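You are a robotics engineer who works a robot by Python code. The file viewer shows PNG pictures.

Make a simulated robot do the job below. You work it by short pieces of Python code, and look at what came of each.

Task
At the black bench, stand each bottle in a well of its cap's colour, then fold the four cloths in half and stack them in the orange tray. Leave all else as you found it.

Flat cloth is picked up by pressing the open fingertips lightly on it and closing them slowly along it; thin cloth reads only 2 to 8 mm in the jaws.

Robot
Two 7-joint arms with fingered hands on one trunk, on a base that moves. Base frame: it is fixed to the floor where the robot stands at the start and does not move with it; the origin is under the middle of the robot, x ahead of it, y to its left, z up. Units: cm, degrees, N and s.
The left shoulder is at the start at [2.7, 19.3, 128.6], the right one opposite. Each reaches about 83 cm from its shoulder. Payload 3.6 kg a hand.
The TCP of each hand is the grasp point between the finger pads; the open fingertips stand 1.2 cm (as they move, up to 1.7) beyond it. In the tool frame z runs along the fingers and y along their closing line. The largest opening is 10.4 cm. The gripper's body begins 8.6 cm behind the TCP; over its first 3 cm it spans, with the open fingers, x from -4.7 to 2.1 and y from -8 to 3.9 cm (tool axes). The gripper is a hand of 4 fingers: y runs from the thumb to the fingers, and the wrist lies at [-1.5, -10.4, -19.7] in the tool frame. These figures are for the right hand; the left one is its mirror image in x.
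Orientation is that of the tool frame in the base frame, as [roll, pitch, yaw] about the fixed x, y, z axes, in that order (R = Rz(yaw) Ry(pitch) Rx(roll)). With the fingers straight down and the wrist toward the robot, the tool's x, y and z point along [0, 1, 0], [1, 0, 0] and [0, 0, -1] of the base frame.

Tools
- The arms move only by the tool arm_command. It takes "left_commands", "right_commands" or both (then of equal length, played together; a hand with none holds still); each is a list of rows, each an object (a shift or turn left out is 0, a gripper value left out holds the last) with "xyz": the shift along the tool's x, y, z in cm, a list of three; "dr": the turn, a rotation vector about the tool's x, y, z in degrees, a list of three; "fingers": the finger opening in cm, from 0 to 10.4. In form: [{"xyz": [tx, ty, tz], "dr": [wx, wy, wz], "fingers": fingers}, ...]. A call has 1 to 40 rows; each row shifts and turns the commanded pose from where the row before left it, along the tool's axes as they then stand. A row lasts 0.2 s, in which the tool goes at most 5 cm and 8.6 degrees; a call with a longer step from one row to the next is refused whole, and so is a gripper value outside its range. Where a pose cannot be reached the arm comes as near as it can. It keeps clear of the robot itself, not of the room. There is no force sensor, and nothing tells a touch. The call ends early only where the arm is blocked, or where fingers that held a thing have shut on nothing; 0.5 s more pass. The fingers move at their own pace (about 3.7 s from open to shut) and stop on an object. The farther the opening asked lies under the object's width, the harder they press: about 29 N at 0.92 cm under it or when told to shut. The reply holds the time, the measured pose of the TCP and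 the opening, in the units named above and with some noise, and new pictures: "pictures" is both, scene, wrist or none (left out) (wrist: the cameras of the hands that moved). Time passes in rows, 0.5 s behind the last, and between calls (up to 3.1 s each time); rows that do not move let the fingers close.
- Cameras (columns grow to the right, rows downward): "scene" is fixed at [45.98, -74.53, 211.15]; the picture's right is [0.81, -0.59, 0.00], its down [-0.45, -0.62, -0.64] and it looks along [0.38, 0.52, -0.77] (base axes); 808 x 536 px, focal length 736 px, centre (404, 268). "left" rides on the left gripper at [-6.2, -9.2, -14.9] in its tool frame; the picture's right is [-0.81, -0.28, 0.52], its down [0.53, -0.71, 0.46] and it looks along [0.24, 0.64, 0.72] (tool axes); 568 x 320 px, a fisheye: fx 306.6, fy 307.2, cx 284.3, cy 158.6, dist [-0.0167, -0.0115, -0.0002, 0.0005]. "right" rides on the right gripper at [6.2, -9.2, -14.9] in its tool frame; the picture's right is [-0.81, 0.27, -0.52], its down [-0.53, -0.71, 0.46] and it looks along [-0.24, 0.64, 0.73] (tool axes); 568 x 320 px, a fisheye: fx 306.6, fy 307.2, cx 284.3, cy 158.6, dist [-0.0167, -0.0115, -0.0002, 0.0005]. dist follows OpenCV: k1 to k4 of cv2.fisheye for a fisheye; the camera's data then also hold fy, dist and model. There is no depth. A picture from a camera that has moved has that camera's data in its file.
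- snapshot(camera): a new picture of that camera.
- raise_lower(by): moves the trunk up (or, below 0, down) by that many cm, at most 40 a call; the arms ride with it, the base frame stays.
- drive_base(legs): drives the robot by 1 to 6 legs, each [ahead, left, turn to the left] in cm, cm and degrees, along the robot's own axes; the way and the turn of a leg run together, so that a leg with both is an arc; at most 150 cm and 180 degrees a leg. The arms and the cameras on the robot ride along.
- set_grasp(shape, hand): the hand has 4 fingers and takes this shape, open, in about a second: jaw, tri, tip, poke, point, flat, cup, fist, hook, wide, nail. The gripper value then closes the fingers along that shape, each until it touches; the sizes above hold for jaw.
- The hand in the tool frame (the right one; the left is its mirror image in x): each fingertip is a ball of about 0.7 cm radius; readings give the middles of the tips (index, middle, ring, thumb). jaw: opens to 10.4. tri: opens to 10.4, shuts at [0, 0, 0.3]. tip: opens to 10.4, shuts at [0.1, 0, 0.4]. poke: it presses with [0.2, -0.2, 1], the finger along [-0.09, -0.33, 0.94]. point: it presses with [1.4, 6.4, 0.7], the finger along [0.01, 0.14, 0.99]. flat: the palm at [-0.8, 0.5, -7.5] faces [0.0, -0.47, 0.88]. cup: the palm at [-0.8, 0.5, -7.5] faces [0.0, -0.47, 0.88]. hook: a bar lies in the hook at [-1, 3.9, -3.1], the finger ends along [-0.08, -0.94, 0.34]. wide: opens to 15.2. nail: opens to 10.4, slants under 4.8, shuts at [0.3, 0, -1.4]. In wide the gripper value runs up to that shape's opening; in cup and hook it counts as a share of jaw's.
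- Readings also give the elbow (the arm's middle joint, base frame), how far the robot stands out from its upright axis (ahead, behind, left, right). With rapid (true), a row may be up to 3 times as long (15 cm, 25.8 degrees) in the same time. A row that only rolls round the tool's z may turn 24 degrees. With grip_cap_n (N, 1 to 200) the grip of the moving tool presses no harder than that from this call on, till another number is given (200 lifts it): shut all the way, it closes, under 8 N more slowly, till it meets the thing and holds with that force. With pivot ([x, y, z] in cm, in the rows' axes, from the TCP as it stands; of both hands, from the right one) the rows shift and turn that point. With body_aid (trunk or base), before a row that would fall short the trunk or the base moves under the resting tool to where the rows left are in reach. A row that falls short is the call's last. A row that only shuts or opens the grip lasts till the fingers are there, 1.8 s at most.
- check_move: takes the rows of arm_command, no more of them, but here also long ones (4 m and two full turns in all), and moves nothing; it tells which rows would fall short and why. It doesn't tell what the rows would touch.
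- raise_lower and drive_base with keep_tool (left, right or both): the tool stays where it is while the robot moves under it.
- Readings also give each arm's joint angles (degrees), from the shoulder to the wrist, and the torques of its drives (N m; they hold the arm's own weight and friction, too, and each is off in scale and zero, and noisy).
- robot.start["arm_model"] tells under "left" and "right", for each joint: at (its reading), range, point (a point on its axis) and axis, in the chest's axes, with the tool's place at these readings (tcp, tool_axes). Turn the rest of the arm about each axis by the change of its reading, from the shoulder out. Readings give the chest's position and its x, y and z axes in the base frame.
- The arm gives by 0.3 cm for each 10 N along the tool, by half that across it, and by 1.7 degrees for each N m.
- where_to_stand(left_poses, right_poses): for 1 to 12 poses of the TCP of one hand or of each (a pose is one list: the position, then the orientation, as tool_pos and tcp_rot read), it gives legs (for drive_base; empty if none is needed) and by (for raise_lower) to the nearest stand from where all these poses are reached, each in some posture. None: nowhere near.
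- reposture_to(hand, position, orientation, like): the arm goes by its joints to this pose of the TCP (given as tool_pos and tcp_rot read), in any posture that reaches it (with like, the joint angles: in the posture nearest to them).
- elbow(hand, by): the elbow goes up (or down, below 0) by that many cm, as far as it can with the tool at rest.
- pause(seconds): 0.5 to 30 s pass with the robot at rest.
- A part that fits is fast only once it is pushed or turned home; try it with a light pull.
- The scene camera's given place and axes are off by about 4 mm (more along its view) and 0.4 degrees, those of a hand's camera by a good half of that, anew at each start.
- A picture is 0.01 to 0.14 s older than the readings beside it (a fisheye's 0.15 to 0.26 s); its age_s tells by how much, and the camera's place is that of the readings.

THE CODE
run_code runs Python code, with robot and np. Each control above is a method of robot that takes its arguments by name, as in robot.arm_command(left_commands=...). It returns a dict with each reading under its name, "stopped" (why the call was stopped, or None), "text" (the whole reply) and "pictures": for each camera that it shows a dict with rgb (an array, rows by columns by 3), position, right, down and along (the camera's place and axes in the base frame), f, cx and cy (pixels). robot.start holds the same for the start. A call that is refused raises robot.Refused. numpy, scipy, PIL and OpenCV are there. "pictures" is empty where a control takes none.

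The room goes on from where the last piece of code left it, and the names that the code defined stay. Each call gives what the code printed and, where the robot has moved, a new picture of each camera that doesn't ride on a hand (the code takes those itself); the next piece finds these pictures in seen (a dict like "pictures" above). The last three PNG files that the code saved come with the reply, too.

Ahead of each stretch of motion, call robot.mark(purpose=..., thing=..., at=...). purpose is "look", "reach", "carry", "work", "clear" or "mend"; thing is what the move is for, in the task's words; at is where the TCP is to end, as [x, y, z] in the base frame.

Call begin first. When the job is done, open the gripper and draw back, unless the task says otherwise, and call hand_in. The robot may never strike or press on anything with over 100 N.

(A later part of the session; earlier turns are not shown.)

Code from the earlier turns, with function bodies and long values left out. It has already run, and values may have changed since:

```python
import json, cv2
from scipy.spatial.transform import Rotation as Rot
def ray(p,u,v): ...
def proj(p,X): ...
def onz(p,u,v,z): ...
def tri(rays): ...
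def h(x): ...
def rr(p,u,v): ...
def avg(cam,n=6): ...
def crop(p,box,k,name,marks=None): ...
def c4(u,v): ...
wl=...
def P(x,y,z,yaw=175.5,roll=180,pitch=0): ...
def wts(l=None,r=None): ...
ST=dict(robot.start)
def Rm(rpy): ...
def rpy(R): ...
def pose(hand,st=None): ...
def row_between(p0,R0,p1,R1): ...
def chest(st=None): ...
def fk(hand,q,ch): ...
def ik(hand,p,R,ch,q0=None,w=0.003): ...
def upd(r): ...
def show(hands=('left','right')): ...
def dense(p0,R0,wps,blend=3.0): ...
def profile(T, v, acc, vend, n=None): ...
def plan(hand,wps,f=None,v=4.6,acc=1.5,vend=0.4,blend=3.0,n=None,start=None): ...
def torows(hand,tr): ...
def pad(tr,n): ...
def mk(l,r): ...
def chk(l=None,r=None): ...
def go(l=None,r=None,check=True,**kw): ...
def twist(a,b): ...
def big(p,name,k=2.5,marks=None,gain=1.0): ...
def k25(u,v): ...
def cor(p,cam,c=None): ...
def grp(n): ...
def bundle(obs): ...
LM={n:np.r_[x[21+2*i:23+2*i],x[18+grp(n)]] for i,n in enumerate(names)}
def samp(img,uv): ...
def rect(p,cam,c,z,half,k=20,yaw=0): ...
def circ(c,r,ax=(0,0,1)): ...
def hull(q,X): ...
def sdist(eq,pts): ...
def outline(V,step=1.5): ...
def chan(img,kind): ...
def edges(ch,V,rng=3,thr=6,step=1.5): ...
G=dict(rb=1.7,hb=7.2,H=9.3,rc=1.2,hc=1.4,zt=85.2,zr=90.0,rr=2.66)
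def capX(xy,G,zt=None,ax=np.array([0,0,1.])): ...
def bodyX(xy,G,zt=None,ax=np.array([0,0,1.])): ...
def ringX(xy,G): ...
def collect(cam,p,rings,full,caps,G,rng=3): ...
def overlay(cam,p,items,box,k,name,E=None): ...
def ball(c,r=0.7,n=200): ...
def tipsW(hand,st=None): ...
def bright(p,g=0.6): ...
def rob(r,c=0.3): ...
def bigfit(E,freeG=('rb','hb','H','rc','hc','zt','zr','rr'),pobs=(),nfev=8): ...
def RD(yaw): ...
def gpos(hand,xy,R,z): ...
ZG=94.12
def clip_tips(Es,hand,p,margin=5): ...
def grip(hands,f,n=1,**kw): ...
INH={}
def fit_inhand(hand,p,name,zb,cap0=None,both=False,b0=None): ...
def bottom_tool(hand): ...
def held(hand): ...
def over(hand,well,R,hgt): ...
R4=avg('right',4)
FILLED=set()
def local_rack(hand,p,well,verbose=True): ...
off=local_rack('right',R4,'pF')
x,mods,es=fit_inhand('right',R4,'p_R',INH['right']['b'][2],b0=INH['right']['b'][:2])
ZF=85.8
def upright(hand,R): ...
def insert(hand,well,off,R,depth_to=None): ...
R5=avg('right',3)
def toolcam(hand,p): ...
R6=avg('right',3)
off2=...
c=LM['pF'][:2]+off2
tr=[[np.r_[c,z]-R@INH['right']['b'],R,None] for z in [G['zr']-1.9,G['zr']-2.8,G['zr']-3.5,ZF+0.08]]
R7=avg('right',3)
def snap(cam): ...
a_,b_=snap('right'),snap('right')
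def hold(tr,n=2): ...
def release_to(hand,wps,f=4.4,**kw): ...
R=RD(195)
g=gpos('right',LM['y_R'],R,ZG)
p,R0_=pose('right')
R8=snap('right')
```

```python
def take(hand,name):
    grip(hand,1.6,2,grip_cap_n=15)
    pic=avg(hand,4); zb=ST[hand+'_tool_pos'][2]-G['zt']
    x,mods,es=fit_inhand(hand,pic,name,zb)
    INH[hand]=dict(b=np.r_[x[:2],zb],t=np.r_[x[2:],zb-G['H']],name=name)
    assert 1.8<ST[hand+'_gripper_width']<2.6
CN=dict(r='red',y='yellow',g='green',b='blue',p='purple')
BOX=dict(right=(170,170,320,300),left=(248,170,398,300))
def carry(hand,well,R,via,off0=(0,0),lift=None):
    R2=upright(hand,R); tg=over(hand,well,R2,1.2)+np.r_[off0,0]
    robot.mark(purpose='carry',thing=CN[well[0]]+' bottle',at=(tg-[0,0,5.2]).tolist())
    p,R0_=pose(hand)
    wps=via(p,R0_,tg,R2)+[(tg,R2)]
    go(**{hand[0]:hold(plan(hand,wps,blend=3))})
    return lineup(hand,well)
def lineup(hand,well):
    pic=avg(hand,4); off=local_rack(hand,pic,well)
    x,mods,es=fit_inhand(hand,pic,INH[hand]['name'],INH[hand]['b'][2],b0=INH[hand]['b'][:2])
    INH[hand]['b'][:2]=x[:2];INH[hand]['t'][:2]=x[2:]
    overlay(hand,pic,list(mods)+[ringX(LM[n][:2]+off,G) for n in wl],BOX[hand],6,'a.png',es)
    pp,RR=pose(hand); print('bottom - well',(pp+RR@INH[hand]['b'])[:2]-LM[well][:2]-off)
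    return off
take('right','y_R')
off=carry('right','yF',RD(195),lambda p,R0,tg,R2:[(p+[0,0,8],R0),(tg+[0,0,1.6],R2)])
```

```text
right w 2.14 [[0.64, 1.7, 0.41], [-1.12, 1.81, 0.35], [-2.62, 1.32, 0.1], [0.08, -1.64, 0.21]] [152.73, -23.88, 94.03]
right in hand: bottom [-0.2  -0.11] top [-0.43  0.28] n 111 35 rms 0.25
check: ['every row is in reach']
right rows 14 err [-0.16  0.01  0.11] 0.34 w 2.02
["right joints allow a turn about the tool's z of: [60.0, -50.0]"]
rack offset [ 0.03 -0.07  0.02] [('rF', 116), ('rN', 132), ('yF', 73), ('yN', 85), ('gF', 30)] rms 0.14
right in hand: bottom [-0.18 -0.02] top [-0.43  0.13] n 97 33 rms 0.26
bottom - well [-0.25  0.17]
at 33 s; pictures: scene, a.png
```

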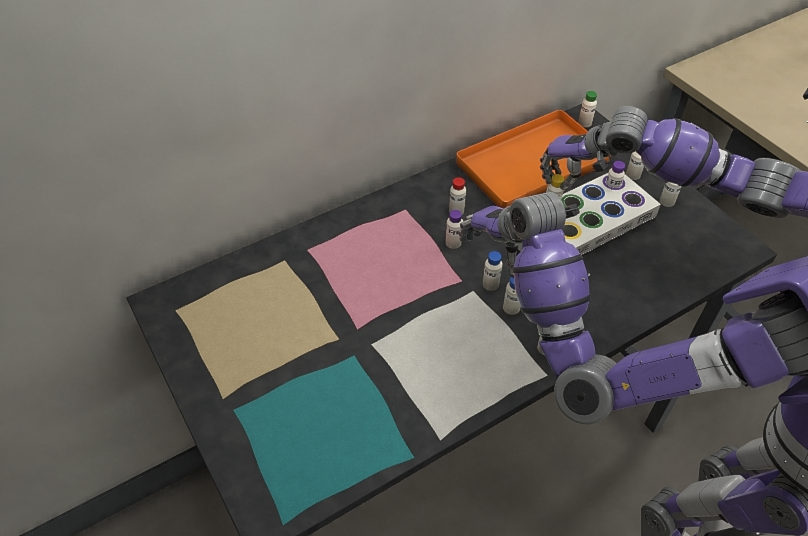

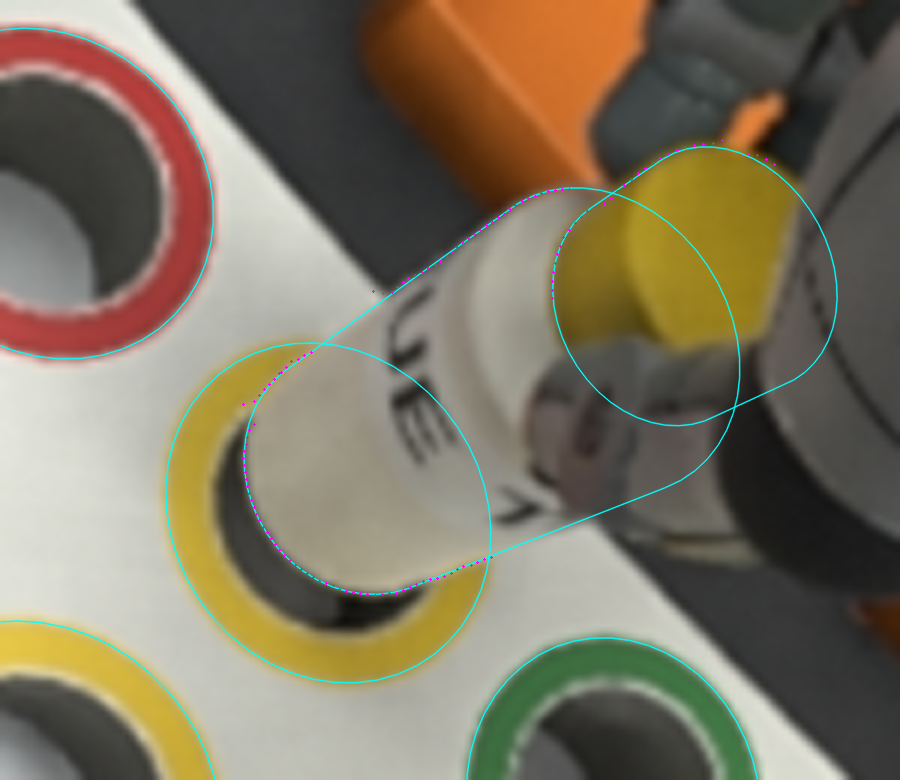

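```python
def capshift(hand,pa,pb,col):
    # shift of the cap's outline between two pictures of the same hand (px)
    def cen(p):
        x0,y0,x1,y1=(255,185,305,245) if hand=='right' else (263,185,313,245)
        c=chan(cv2.GaussianBlur(p['rgb'],(0,0),1),col)[y0:y1,x0:x1]; m=c>0.5*np.percentile(c,95)
        n,lab,st,ce=cv2.connectedComponentsWithStats(m.astype(np.uint8)); i=1+np.argmax(st[1:,4]); return ce[i]
    return cen(pb)-cen(pa)
def seat(hand,well,off):
    R2=upright(hand,pose(hand)[1]); c=LM[well][:2]+off; zr=G['zr']
    T=lambda z:[np.r_[c,z]-R2@INH[hand]['b'],R2,None]
    pa=snap(hand); t0=np.array(ST[hand+'_fingertips'])
    go(**{hand[0]:[T(zr+0.8),T(zr+0.45),T(zr+0.3)]},check=False)
    pp,RR=pose(hand); print(' bottom-well',(pp+RR@INH[hand]['b'])[:2]-c)
    go(**{hand[0]:[T(zr+0.1),T(zr-0.3),T(zr-0.8)]},check=False)
    pb=avg(hand,2); d=capshift(hand,pa,pb,well[0]); dz=ST[hand+'_tool_pos'][2]-T(zr-0.8)[0][2]
    print(' cap shift px',d,'dz',round(dz,2),'tips',np.abs(np.array(ST[hand+'_fingertips'])-t0).max())
    if np.linalg.norm(d)>2.0 or dz>0.25:
        overlay(hand,pb,held(hand),BOX[hand],6,'a.png'); raise RuntimeError('jam?')
    go(**{hand[0]:[T(zr-1.5),T(zr-2.5),T(zr-3.4),T(ZF+0.05)]},check=False)
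    pb=avg(hand,2); d=capshift(hand,pa,pb,well[0]); print(' cap shift px',d)
    overlay(hand,pb,held(hand),BOX[hand],5,'c.png')
    if np.linalg.norm(d)>3.5: raise RuntimeError('jam?')
    robot.mark(purpose='clear',thing=CN[well[0]]+' bottle',at=ST[hand+'_tool_pos'])
    grip(hand,4.2); FILLED.add(well)
def reach(hand,name,yaw,via=None,zup=5.0,f=None):
    R=RD(yaw); g=gpos(hand,LM[name],R,ZG); p,R0_=pose(hand)
    robot.mark(purpose='reach',thing=CN[name[0]]+' bottle',at=g.tolist())
    wps=([(np.r_[p[:2],ZG+zup+.5],R0_)] if via is None else via)+[(g+[0,0,zup],R),(g,R)]
    go(**{hand[0]:hold(plan(hand,wps,blend=2.5,f=f),1)})
    pic=avg(hand,3); x,mods,es=fit_inhand(hand,pic,name,ST[hand+'_tool_pos'][2]-G['zt'])
    overlay(hand,bright(pic,0.8),list(mods)+[ball(t) for t in tipsW(hand)],BOX[hand],5,'b.png',es)
    return x
seat('right','yF',off)
x=reach('right','r_R',176)
```

```text
right rows 3 err [0.07 0.01 0.02] 0.26 w 2.02
["right joints allow a turn about the tool's z of: [60.0, -40.0]"]
 bottom-well [0.1  0.03]
right rows 3 err [-0.02 -0.02 -0.05] 0.33 w 2.02
["right joints allow a turn about the tool's z of: [50.0, -40.0]"]
 cap shift px [-0.    0.16] dz -0.05 tips 0.0
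right rows 4 err [-0.01  0.02  0.03] 0.43 w 2.02
["right joints allow a turn about the tool's z of: [50.0, -40.0]"]
 cap shift px [-0.72  1.1 ]
right w 4.04 [[0.64, 2.81, 0.44], [-1.19, 2.84, 0.42], [-2.77, 2.81, 0.16], [0.1, -2.85, 0.28]] [143.67, 0.99, 94.94]
check: ['every row is in reach']
right rows 13 err [-0.03 -0.12 -0.13] 0.45 w 4.06
["right joints allow a turn about the tool's z of: [60.0, -30.0]"]
right in hand: bottom [-0.45  0.18] top [-0.33  0.11] n 97 44 rms 0.2
at 40 s; pictures: scene, c.png, b.png
```

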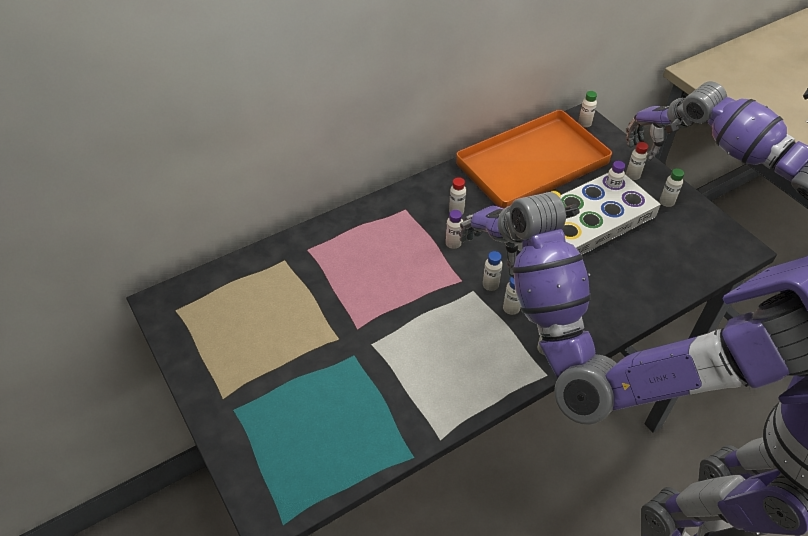

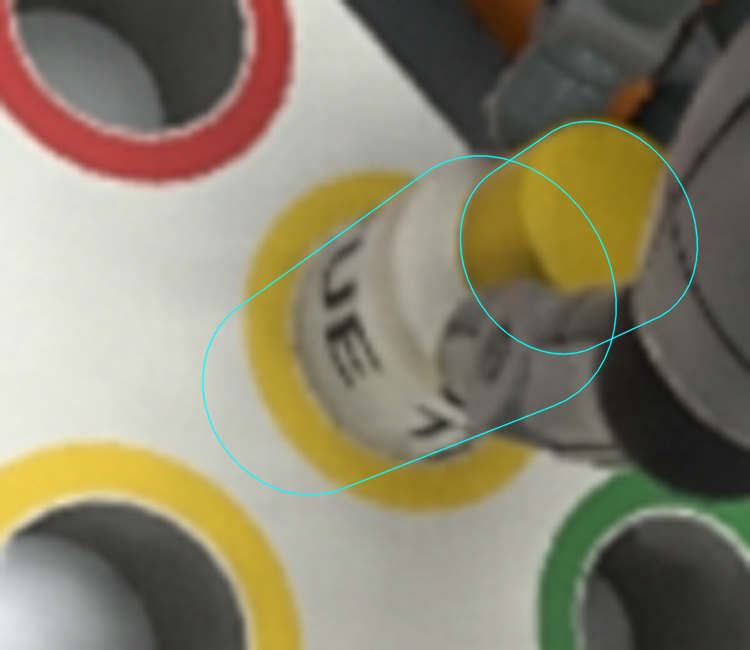

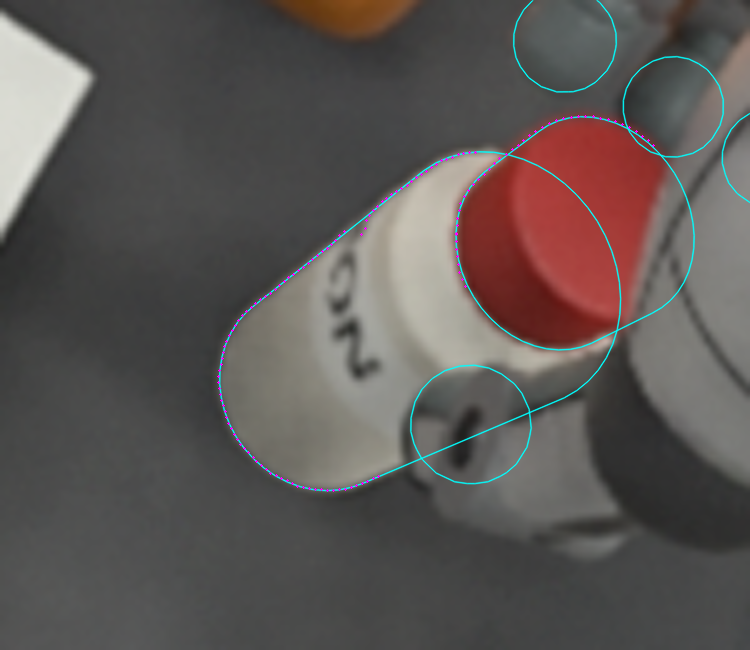

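```python
_go=go
def go(l=None,r=None,check=True,**kw):
    if check and not chk(l,r): raise RuntimeError('not in reach')
    o=upd(robot.arm_command(**mk(l,r),**kw))
    for hd,tr in(('left',l),('right',r)):
        if tr:
            p,R=pose(hd); print(hd,'rows',len(tr),'err',p-tr[-1][0],round(np.degrees(Rot.from_matrix(R.T@tr[-1][1]).magnitude()),2),'w',ST[hd+'_gripper_width'])
    ex=[x for x in o['text'].split('\n') if (':' not in x or x.split(':')[0] not in robot.start) and 'allow a turn' not in x]
    if ex: print(ex)
    return o
def high(z): return lambda p,R0,tg,R2:[(np.r_[p[:2],z],R0),(np.r_[tg[:2],z],R2)]
take('right','r_R')
off=carry('right','rN',RD(200),high(106.3))
```

```text
right w 2.18 [[0.6, 1.65, 0.32], [-1.09, 1.62, 0.46], [-2.7, 1.29, -0.05], [0.18, -1.76, 0.17]] [173.39, 1.47, 93.99]
right in hand: bottom [-0.36  0.  ] top [-0.38  0.13] n 107 34 rms 0.23
check: ['every row is in reach']
right rows 18 err [-0.04 -0.04 -0.17] 0.14 w 2.11
rack offset [ 0.06 -0.07  0.03] [('rN', 73), ('yN', 31)] rms 0.15
right in hand: bottom [-0.24  0.1 ] top [-0.37  0.12] n 83 38 rms 0.34
bottom - well [-0.24  0.1 ]
at 45 s; pictures: scene, a.png
```

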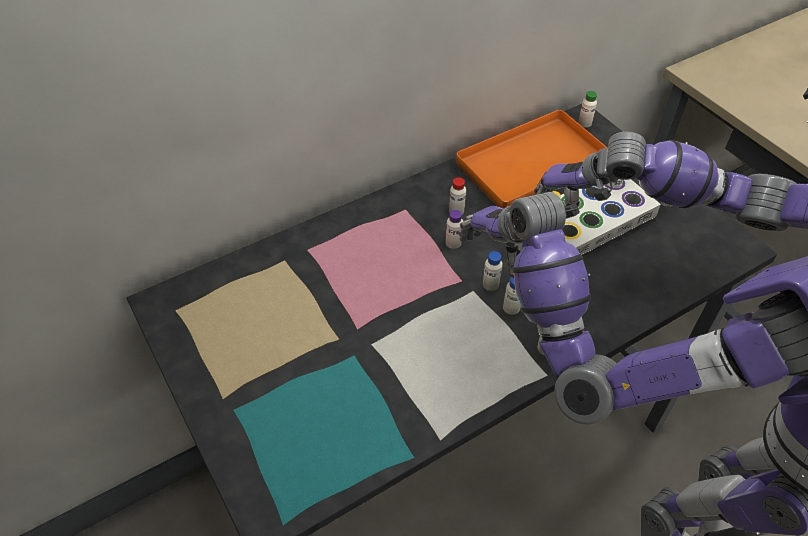

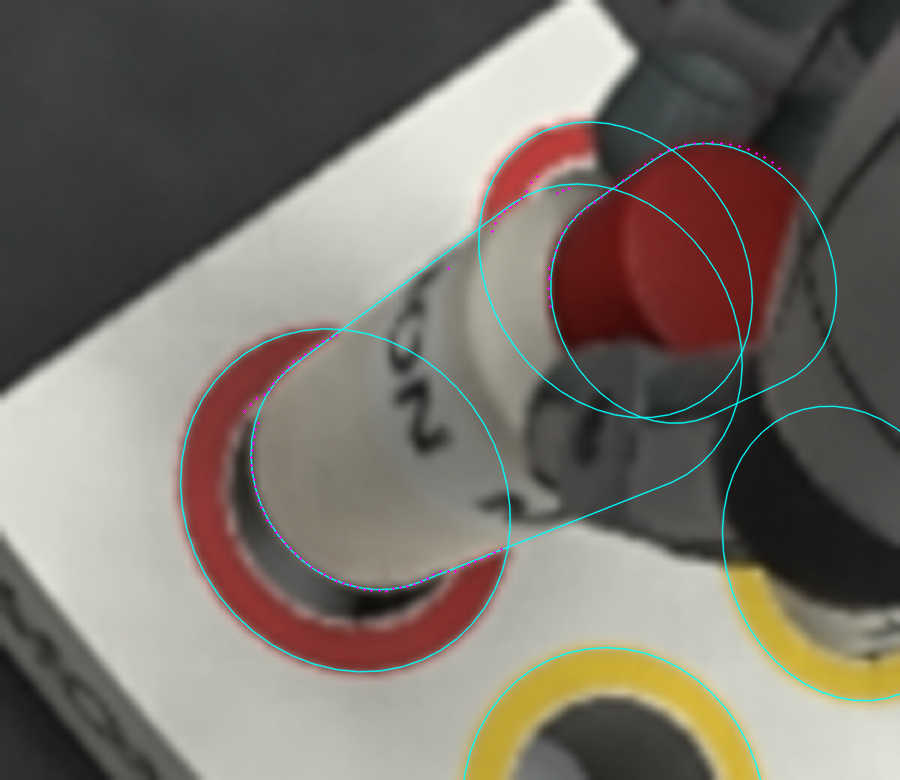

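```python
seat('right','rN',off)
x=reach('right','g_R',180)
assert np.linalg.norm(x[2:]-[-0.25,0.05])<0.35
take('right','g_R')
off=carry('right','gF',RD(190),high(106.3),off0=(0.05,-0.07))
```

```text
right rows 3 err [0.1  0.05 0.05] 0.16 w 2.11
 bottom-well [0.09 0.03]
right rows 3 err [-0.06 -0.04  0.  ] 0.12 w 2.11
 cap shift px [ 0.74 -0.66] dz 0.0 tips 0.18
right rows 4 err [0.03 0.03 0.03] 0.47 w 2.11
 cap shift px [0.31 0.07]
right w 4.15 [[0.61, 2.65, 0.39], [-1.15, 2.77, 0.47], [-2.78, 2.93, -0.01], [0.03, -2.82, 0.28]] [136.92, -5.04, 94.93]
check: ['every row is in reach']
right rows 15 err [-0.03 -0.11 -0.12] 0.1 w 4.31
right in hand: bottom [-0.38  0.15] top [-0.34  0.16] n 98 46 rms 0.21
right w 2.12 [[0.58, 1.7, 0.43], [-1.16, 1.91, 0.41], [-2.84, 1.31, -0.01], [0.08, -1.58, 0.22]] [172.92, -9.85, 94.03]
right in hand: bottom [-0.35  0.15] top [-0.33  0.24] n 106 36 rms 0.22
check: ['every row is in reach']
right rows 15 err [ 0.07  0.07 -0.02] 0.4 w 2.06
rack offset [ 0.08 -0.04  0.03] [('yF', 76), ('yN', 132), ('gF', 75), ('gN', 84), ('bF', 32)] rms 0.21
right in hand: bottom [-0.38  0.07] top [-0.35  0.21] n 99 36 rms 0.29
bottom - well [ 0.08 -0.04]
at 58 s; pictures: scene, c.png, b.png, a.png
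```

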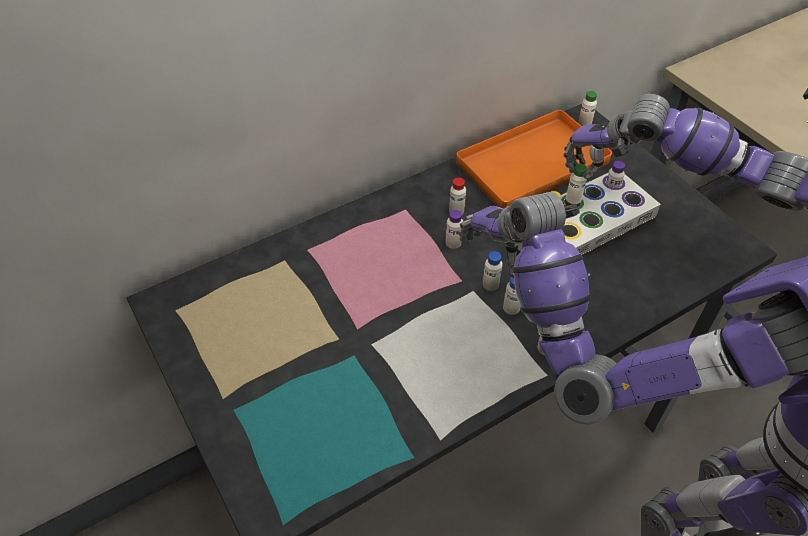

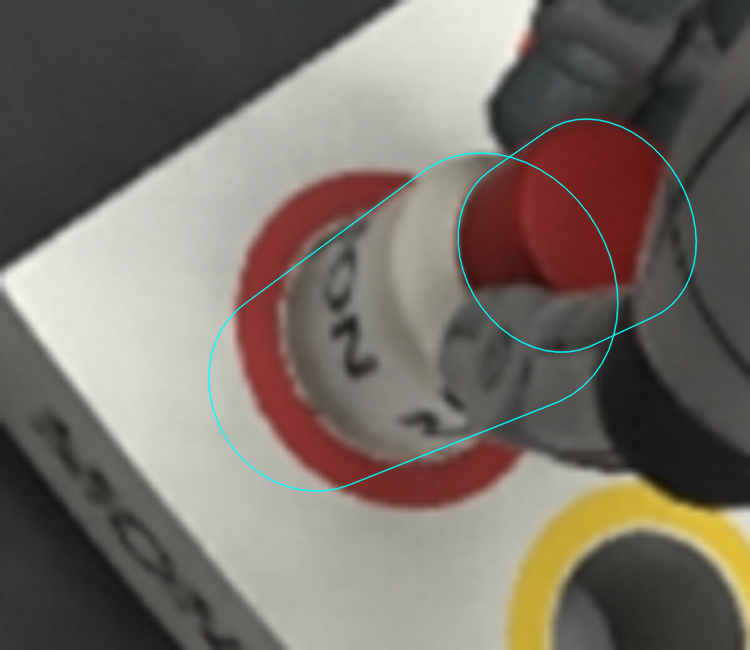

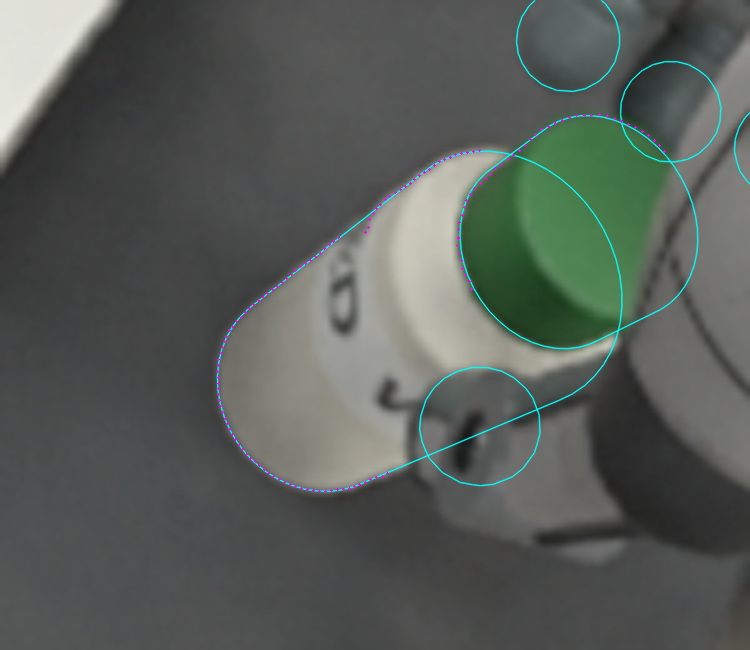

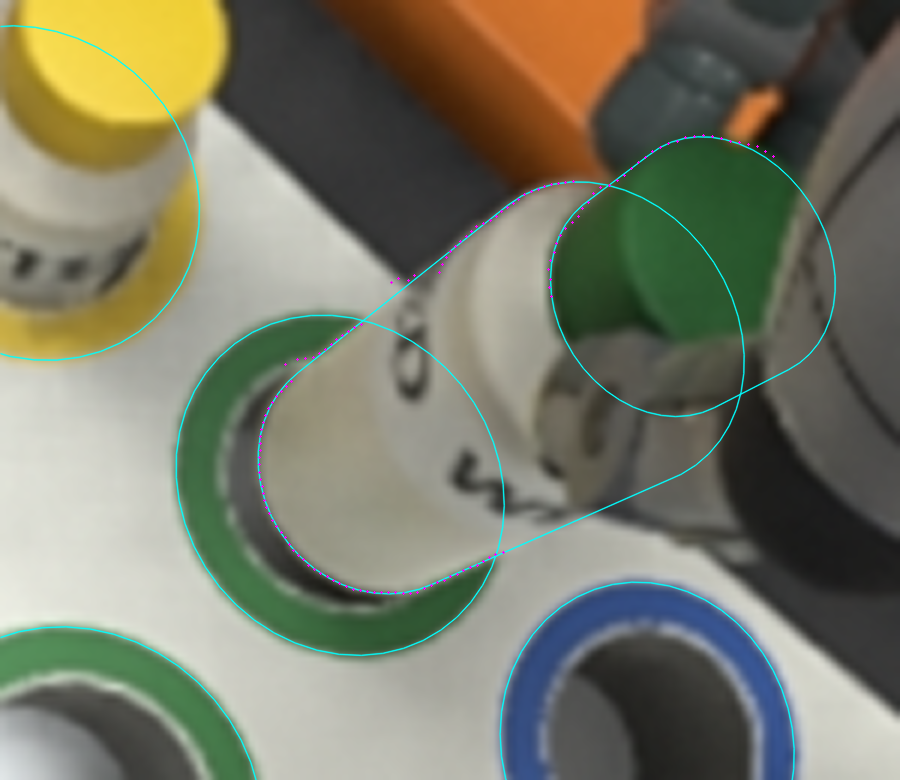

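```python
seat('right','gF',off)
R=RD(172); g=gpos('left',LM['y_L'],R,ZG); p,R0_=pose('right')
robot.mark(purpose='reach',thing='yellow bottle',at=g.tolist())
trr=plan('right',[(p+[0,0,6],R0_),([183,-3,104],RD(172))])
trl=plan('left',[(g+[0,0,6],R),(g,R)],f=4.4,blend=2.5,n=max(len(trr),12))
go(l=hold(trl,1),r=trr)
pic=avg('left',4); x,mods,es=fit_inhand('left',pic,'y_L',ST['left_tool_pos'][2]-G['zt'])
overlay('left',bright(pic,0.8),list(mods)+[ball(t) for t in tipsW('left')],(228,150,398,300),5,'b.png',es)
L2=pic
```

```text
right rows 3 err [-0.04  0.03  0.02] 0.29 w 2.06
 bottom-well [-0.08  0.01]
right rows 3 err [ 0.05 -0.02 -0.05] 0.44 w 2.06
 cap shift px [-0.05 -0.18] dz -0.05 tips 0.13
right rows 4 err [-0.05  0.01  0.08] 0.27 w 2.06
 cap shift px [-0.19 -0.3 ]
right w 4.14 [[0.61, 2.85, 0.43], [-1.11, 2.72, 0.43], [-2.8, 2.9, 0.02], [0.0, -2.96, 0.32]] [150.12, 0.48, 94.98]
check: ['every row is in reach']
left rows 13 err [ 0.01 -0.06  0.06] 0.22 w 4.39
right rows 12 err [ 0.07  0.11 -0.02] 0.35 w 4.1
left in hand: bottom [0.29 0.05] top [ 0.19 -0.1 ] n 102 51 rms 0.16
at 65 s; pictures: scene, c.png, b.png
```

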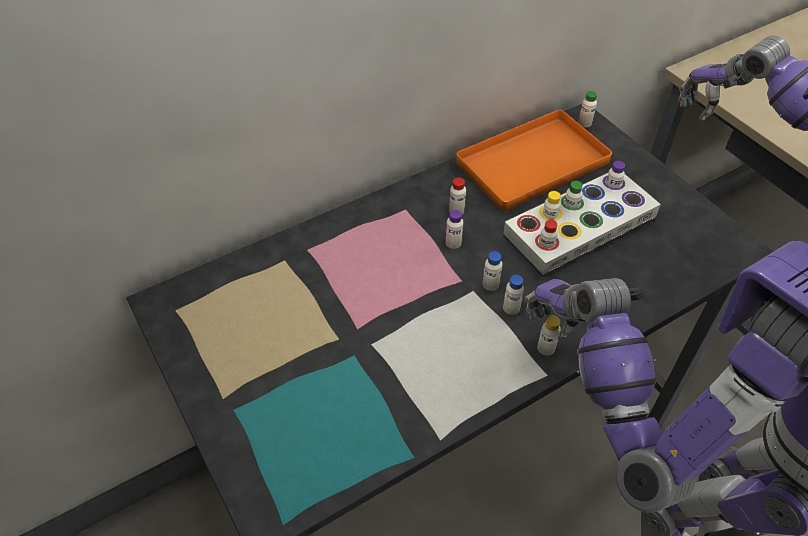

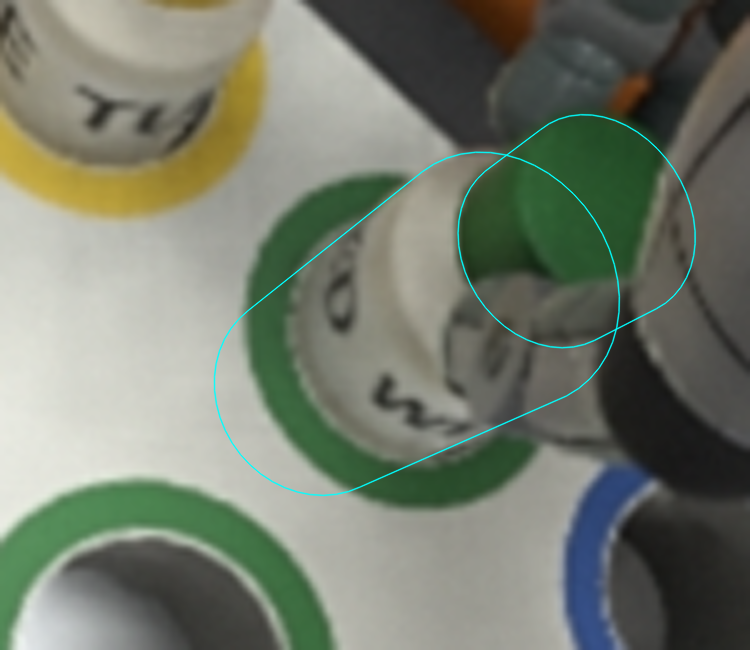

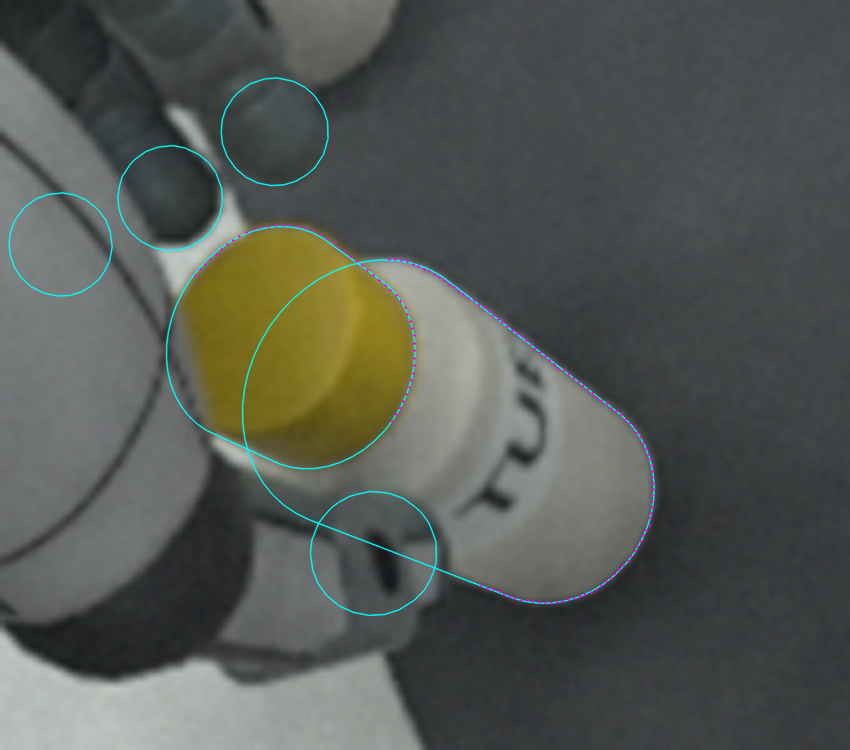

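```python
BIAS=dict(right=np.zeros(3),left=np.array([0.07,0.12,0]))
def upright(hand,R):
    ax=R@(INH[hand]['t']+BIAS[hand]-INH[hand]['b']); ax/=np.linalg.norm(ax)
    return Rot.from_rotvec(np.cross(ax,[0,0,1])).as_matrix()@R
take('left','y_L')
off=carry('left','yN',RD(165),lambda p,R0,tg,R2:[(p+[0,0,7],R0),(np.r_[141.5,-14,102.3],R2),(tg+[0,0,1.8],R2)])
```

```text
left w 1.94 [[-0.6, 1.58, 0.33], [1.06, 1.71, 0.45], [2.66, 1.13, 0.0], [0.0, -1.79, 0.13]] [120.42, -23.44, 94.2]
left in hand: bottom [0.39 0.  ] top [0.35 0.12] n 112 39 rms 0.18
check: ['every row is in reach']
left rows 15 err [ 0.07 -0.07 -0.05] 0.11 w 1.8
rack offset [-0.01  0.02  0.02] [('rN', 22), ('yN', 76), ('gF', 68), ('gN', 122)] rms 0.17
left in hand: bottom [ 0.57 -0.13] top [0.27 0.01] n 96 39 rms 0.3
bottom - well [-0.13 -0.18]
at 69 s; pictures: scene, a.png
```

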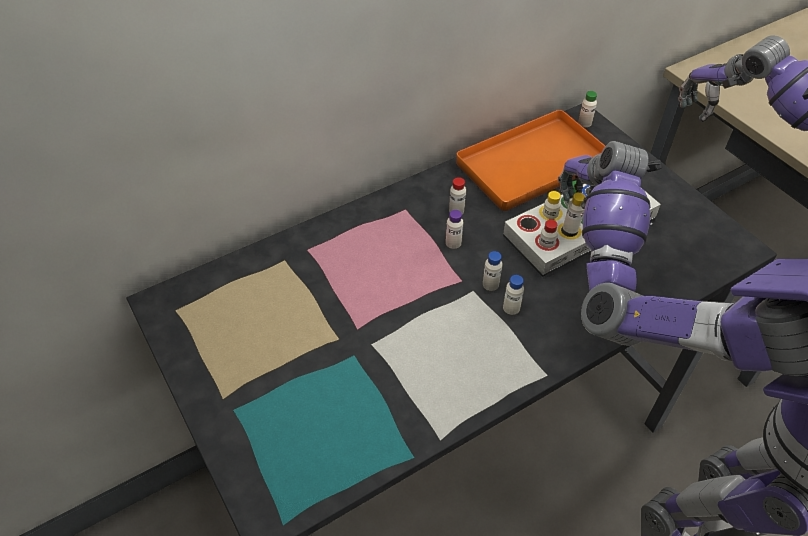

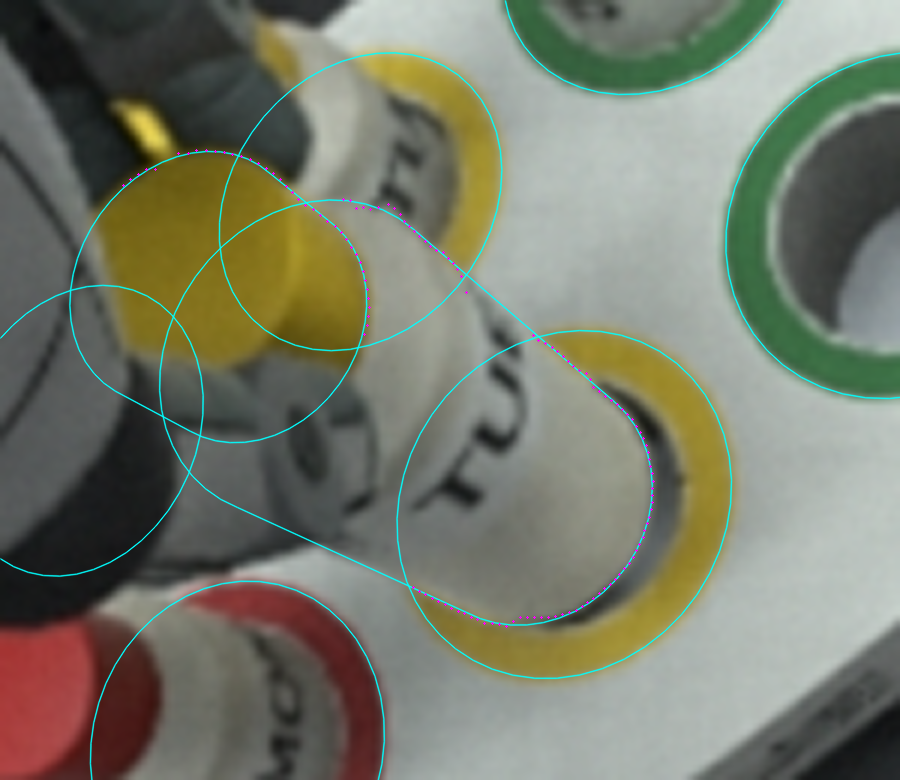

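```python
seat('left','yN',off)
ZG=93.9
x=reach('left','b2',172,zup=5.2)
```

```text
left rows 3 err [-0.05 -0.03  0.01] 0.09 w 1.8
 bottom-well [-0.04 -0.02]
left rows 3 err [0.04 0.04 0.02] 0.11 w 1.81
 cap shift px [0.8  1.35] dz 0.02 tips 0.18999999999999995
left rows 4 err [0.02 0.02 0.1 ] 0.19 w 1.81
 cap shift px [ 2.21 -0.47]
left w 4.15 [[-0.61, 2.82, 0.38], [1.09, 2.82, 0.37], [2.64, 2.79, 0.02], [0.07, -2.91, 0.32]] [143.74, -5.49, 95.14]
check: ['every row is in reach']
left rows 12 err [ 0.03  0.02 -0.03] 0.14 w 4.18
left in hand: bottom [0.34 0.01] top [ 0.26 -0.04] n 103 50 rms 0.15
at 76 s; pictures: scene, c.png, b.png
```

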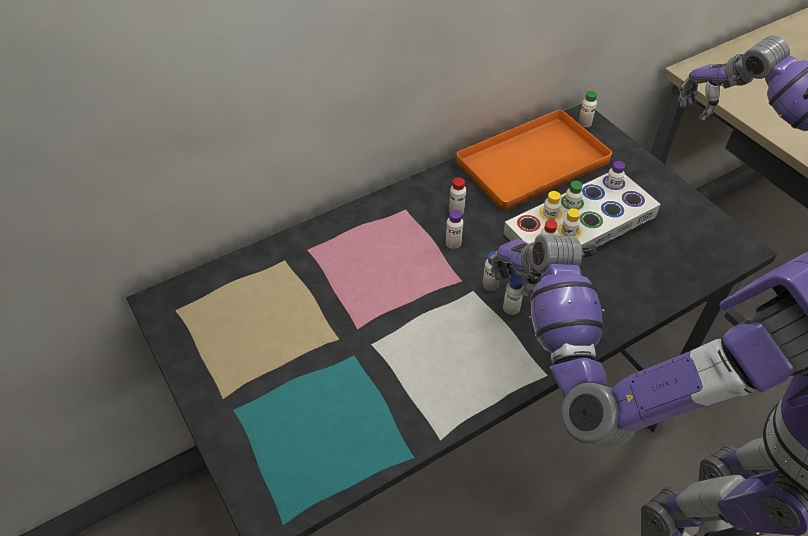

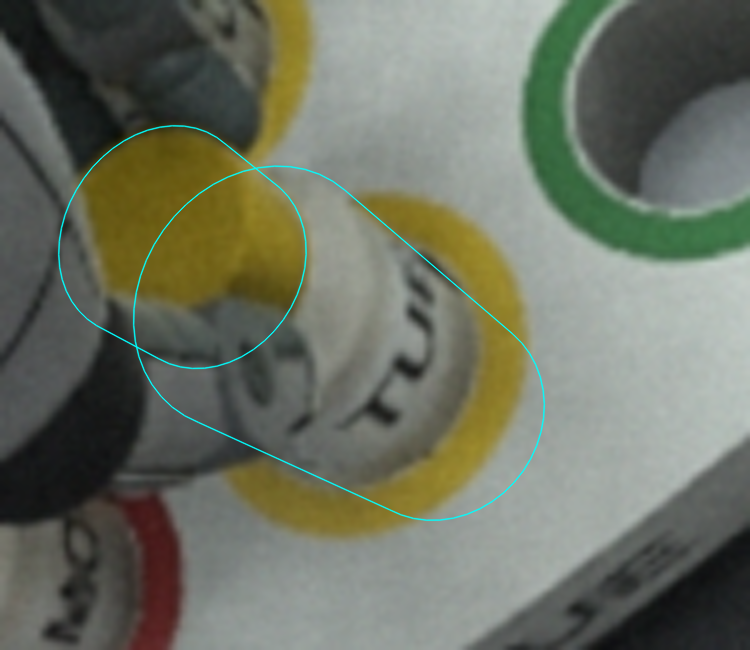

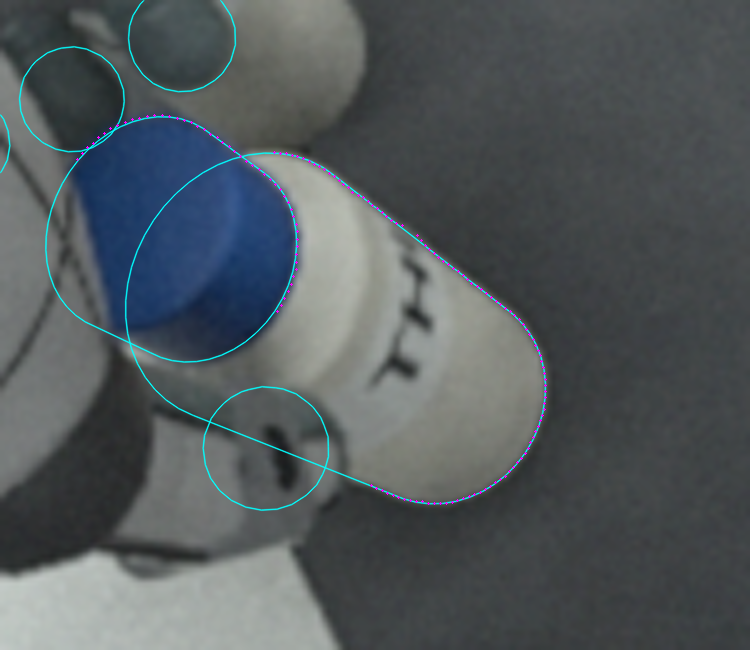

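```python
BIAS['left']=np.array([0.08,0.08,0])
take('left','b2')
off=carry('left','bN',RD(153),lambda p,R0,tg,R2:[(p+[0,0,7.5],R0),(np.r_[151,-12.5,102.2],R2),(tg+[0,0,1.8],R2)])
```

```text
left w 2.23 [[-0.61, 1.76, 0.38], [1.16, 1.78, 0.4], [2.67, 1.31, 0.12], [0.08, -1.73, 0.14]] [121.61, -11.45, 93.86]
left in hand: bottom [ 0.38 -0.1 ] top [0.32 0.3 ] n 114 43 rms 0.27
check: ['every row is in reach']
left rows 16 err [-0.03  0.02 -0.03] 0.33 w 1.98
rack offset [-0.08  0.09  0.02] [('gN', 25), ('bN', 75), ('pF', 55), ('pN', 119)] rms 0.22
left in hand: bottom [0.35 0.06] top [0.32 0.17] n 89 39 rms 0.28
bottom - well [0.16 0.01]
at 80 s; pictures: scene, a.png
```

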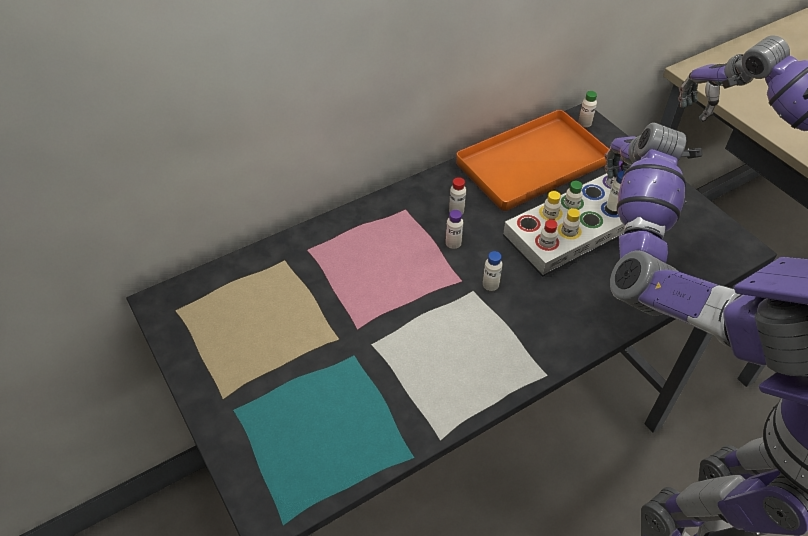

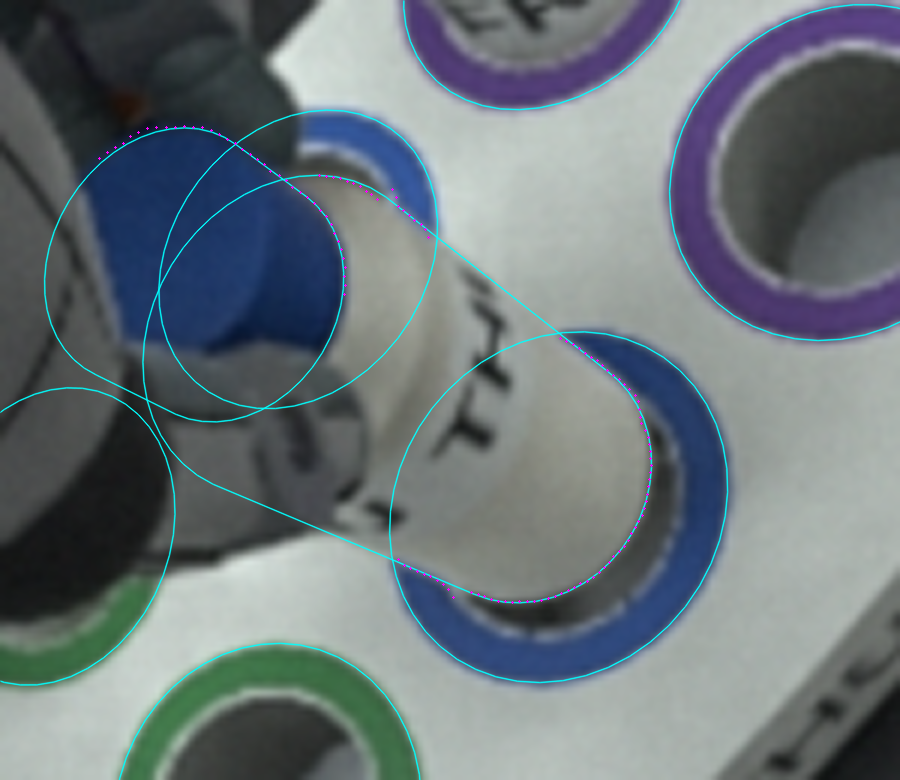

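```python
seat('left','bN',off)
p,R0_=pose('left'); R=RD(175); g=gpos('left',LM['b1'],R,ZG)
robot.mark(purpose='reach',thing='blue bottle',at=g.tolist())
go(l=hold(plan('left',[(p+[0,0,4.8],R0_),(g+[0,0,5.5],R),(g,R)],blend=2.5),1))
pic=avg('left',3); x,mods,es=fit_inhand('left',pic,'b1',ST['left_tool_pos'][2]-G['zt'])
S2=avg('scene',3); q=cor(S2,'scene')
def base(): 
    b=ST['robot x, y, heading']; a=np.radians(b[2]); return np.array([b[0],b[1],0]),np.array([[np.cos(a),-np.sin(a),0],[np.sin(a),np.cos(a),0],[0,0,1]])
bo,bR=base()
def onlat(u,v,lat):
    o,d=ray(q,u,v); o=bR.T@(o-bo); d=bR.T@d; return o+d*(lat-o[1])/d[1]
for n,uv,lats in[('waist front',(763,430),[0,5]),('hip',(781,515),[14,18]),('knee',(655,519),[13,16]),('knee front',(640,510),[10,14]),('thigh top',(740,465),[8,12]),('R knee',(712,468),[-6,-10])]:
    print(n,[onlat(*uv,l) for l in lats])
for uv in [(776,255),(300,534),(240,535),(126,298),(585,103)]: print(onz(q,*uv,G['zt']))
crop(bright(S2,0.8),(600,220,808,536),3.5,'a.png')
```

```text
left rows 3 err [ 0.03 -0.06  0.  ] 0.32 w 2.0
 bottom-well [-0.01 -0.03]
left rows 3 err [-0.02  0.02  0.03] 0.2 w 2.0
 cap shift px [ 0.22 -0.64] dz 0.03 tips 0.09000000000000008
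left rows 4 err [0.03 0.05 0.05] 0.22 w 1.94
 cap shift px [0.39 0.14]
left w 4.1 [[-0.64, 2.85, 0.34], [1.09, 2.84, 0.35], [2.78, 2.9, 0.15], [0.08, -2.91, 0.26]] [156.42, -6.61, 94.74]
check: ['every row is in reach']
left rows 14 err [0.06 0.02 0.13] 0.3 w 4.1
left in hand: bottom [ 0.3  -0.06] top [ 0.2  -0.22] n 105 49 rms 0.22
waist front [array([ 2.19,  0.  , 80.83]), array([ 1.21,  5.  , 87.61])]
hip [array([-11.  ,  14.  ,  85.48]), array([-11.28,  18.  ,  91.6 ])]
knee [array([ 5.83, 13.  , 46.15]), array([ 5.02, 16.  , 52.11])]
knee front [array([10.59, 10.  , 37.38]), array([ 9.32, 14.  , 45.46])]
thigh top [array([ 0.02,  8.  , 78.55]), array([-0.74, 12.  , 84.57])]
R knee [array([ 6.92, -6.  , 48.32]), array([  7.85, -10.  ,  41.94])]
[179.64 -35.98  84.93]
[ 59.74 -26.22  84.93]
[ 51.4  -20.26  84.93]
[56.18 39.99 84.93]
[184.95  29.24  84.93]
at 88 s; pictures: scene, c.png, a.png
```

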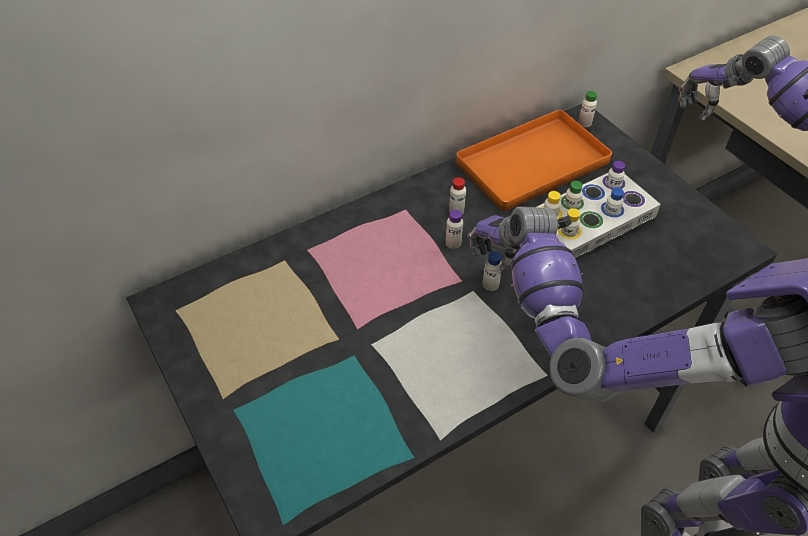

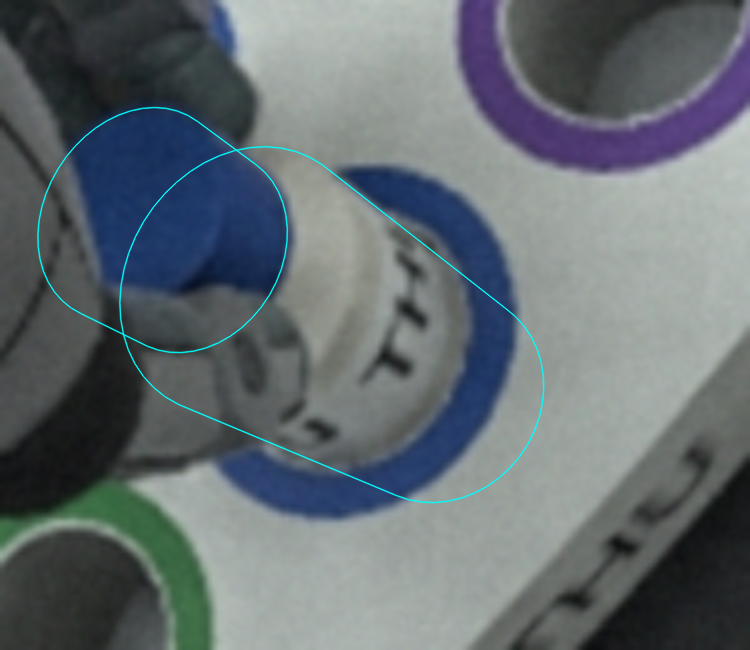

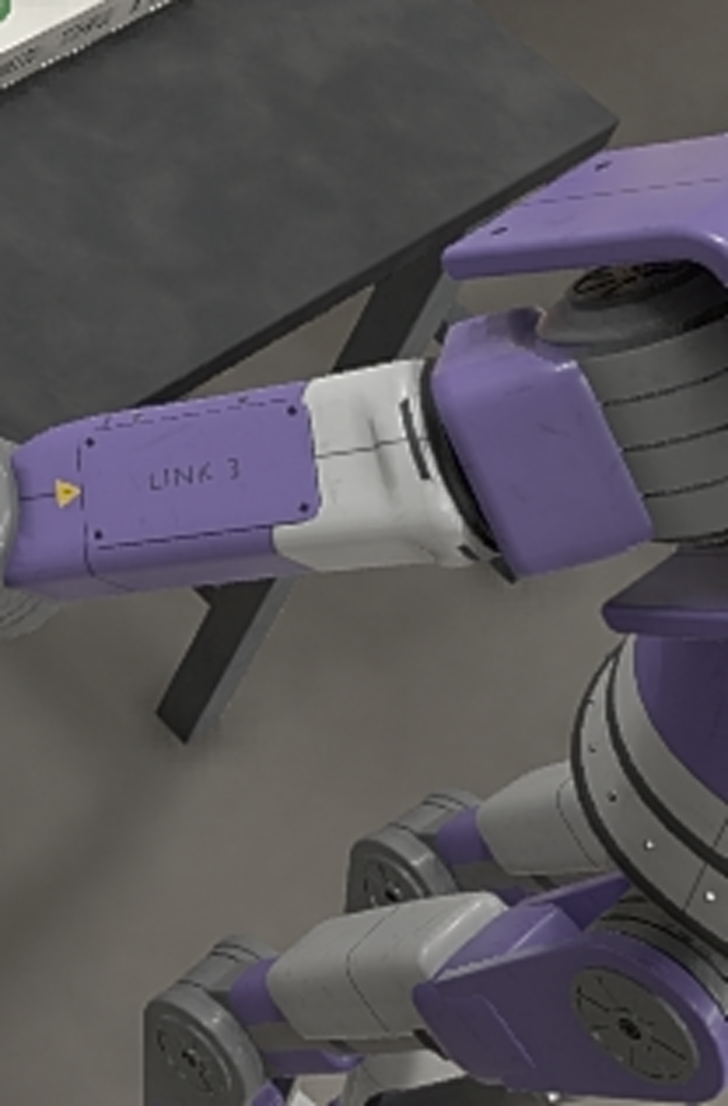

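```python
def chest_at(bx,by,hd,dz=0):
    a=np.radians(hd); Rb=Rot.from_euler('z',a).as_matrix()
    pit=np.radians(13.7-dz*0.8)
    return np.array([bx,by,0])+Rb@np.array([0.62-0.4*dz,0,129.04+dz]), Rb@Rot.from_euler('y',pit).as_matrix()
def test(hand,ch,items):
    q=ST[hand+'_joint angles']
    for n,p,R in items:
        q,e=ik(hand,np.array(p,float),R,ch,q); el=fk(hand,q,ch)[2][3]
        print(f'  {hand} {n} z={p[2]:.0f} err={e:.2f} q={np.round(q).astype(int)} elbow={np.round(el)}')
X=lambda n,z:np.r_[LM[n][:2],z]
ch=chest_at(149,-50,85.3)
test('left',ch,[('b1',X('b1',106),RD(175)),('bF',X('bF',105.8),RD(160)),('bF',X('bF',94.7),RD(160)),('p_L',X('p_L',94),RD(178)),('pN',X('pN',105.8),RD(155)),('pN',X('pN',94.7),RD(155)),('r_L',X('r_L',94),RD(178)),('rF',X('rF',100),RD(172))])
for dz in(0,-8):
    ch=chest_at(149,-50,85.3,dz); print(dz)
    test('right',ch,[('g_far',X('g_far',94),RD(172)),('g_far',X('g_far',106),RD(172)),('gN',X('gN',105.8),RD(190)),('gN',X('gN',100),RD(190)),('gN',X('gN',94.7),RD(190))])
```

```text
left b1 z=106 err=0.00 q=[ 34  63 -12 124  52 -82  35] elbow=[103. -36. 116.]
  left bF z=106 err=0.01 q=[ 73  15 -58 101  32 -92  48] elbow=[127. -18. 114.]
  left bF z=95 err=0.00 q=[ 63  16 -64  94  24 -78  49] elbow=[126. -21. 110.]
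  left p_L z=94 err=0.00 q=[ 59  47 -48  82  43 -59  30] elbow=[110. -27. 114.]
  left pN z=106 err=0.00 q=[ 73   8 -63 107  30 -98  55] elbow=[131. -18. 114.]
  left pN z=95 err=0.00 q=[ 63  11 -71 101  21 -84  56] elbow=[129. -21. 109.]
  left r_L z=94 err=0.00 q=[ 73  29 -55  56  42 -56  26] elbow=[119. -20. 115.]
  left rF z=100 err=0.00 q=[ 63  44 -54 111  36 -80  50] elbow=[112. -25. 114.]
0
  right g_far z=94 err=3.45 q=[ 85   8 -40  11  37 -40   5] elbow=[173. -19. 121.]
  right g_far z=106 err=1.91 q=[ 96   8 -35  11  34 -53   3] elbow=[173. -18. 127.]
  right gN z=106 err=0.02 q=[  64   15  -54  116   27 -104   50] elbow=[176. -25. 110.]
  right gN z=100 err=0.00 q=[ 59  17 -58 114  21 -96  51] elbow=[177. -27. 108.]
  right gN z=95 err=0.00 q=[ 54  19 -61 110  17 -88  51] elbow=[178. -29. 106.]
-8
  right g_far z=94 err=0.01 q=[ 94  13 -37  26  34 -58   8] elbow=[176. -16. 114.]
  right g_far z=106 err=0.00 q=[104  13 -36  28  34 -70   8] elbow=[177. -16. 120.]
  right gN z=106 err=0.00 q=[  87   16  -56  122   43 -112   63] elbow=[177. -18. 110.]
  right gN z=100 err=0.00 q=[  81   19  -62  123   36 -106   63] elbow=[179. -20. 107.]
  right gN z=95 err=0.00 q=[ 76  22 -67 122  30 -99  64] elbow=[180. -21. 104.]
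at 88 s; pictures: none, as the robot has not moved
```

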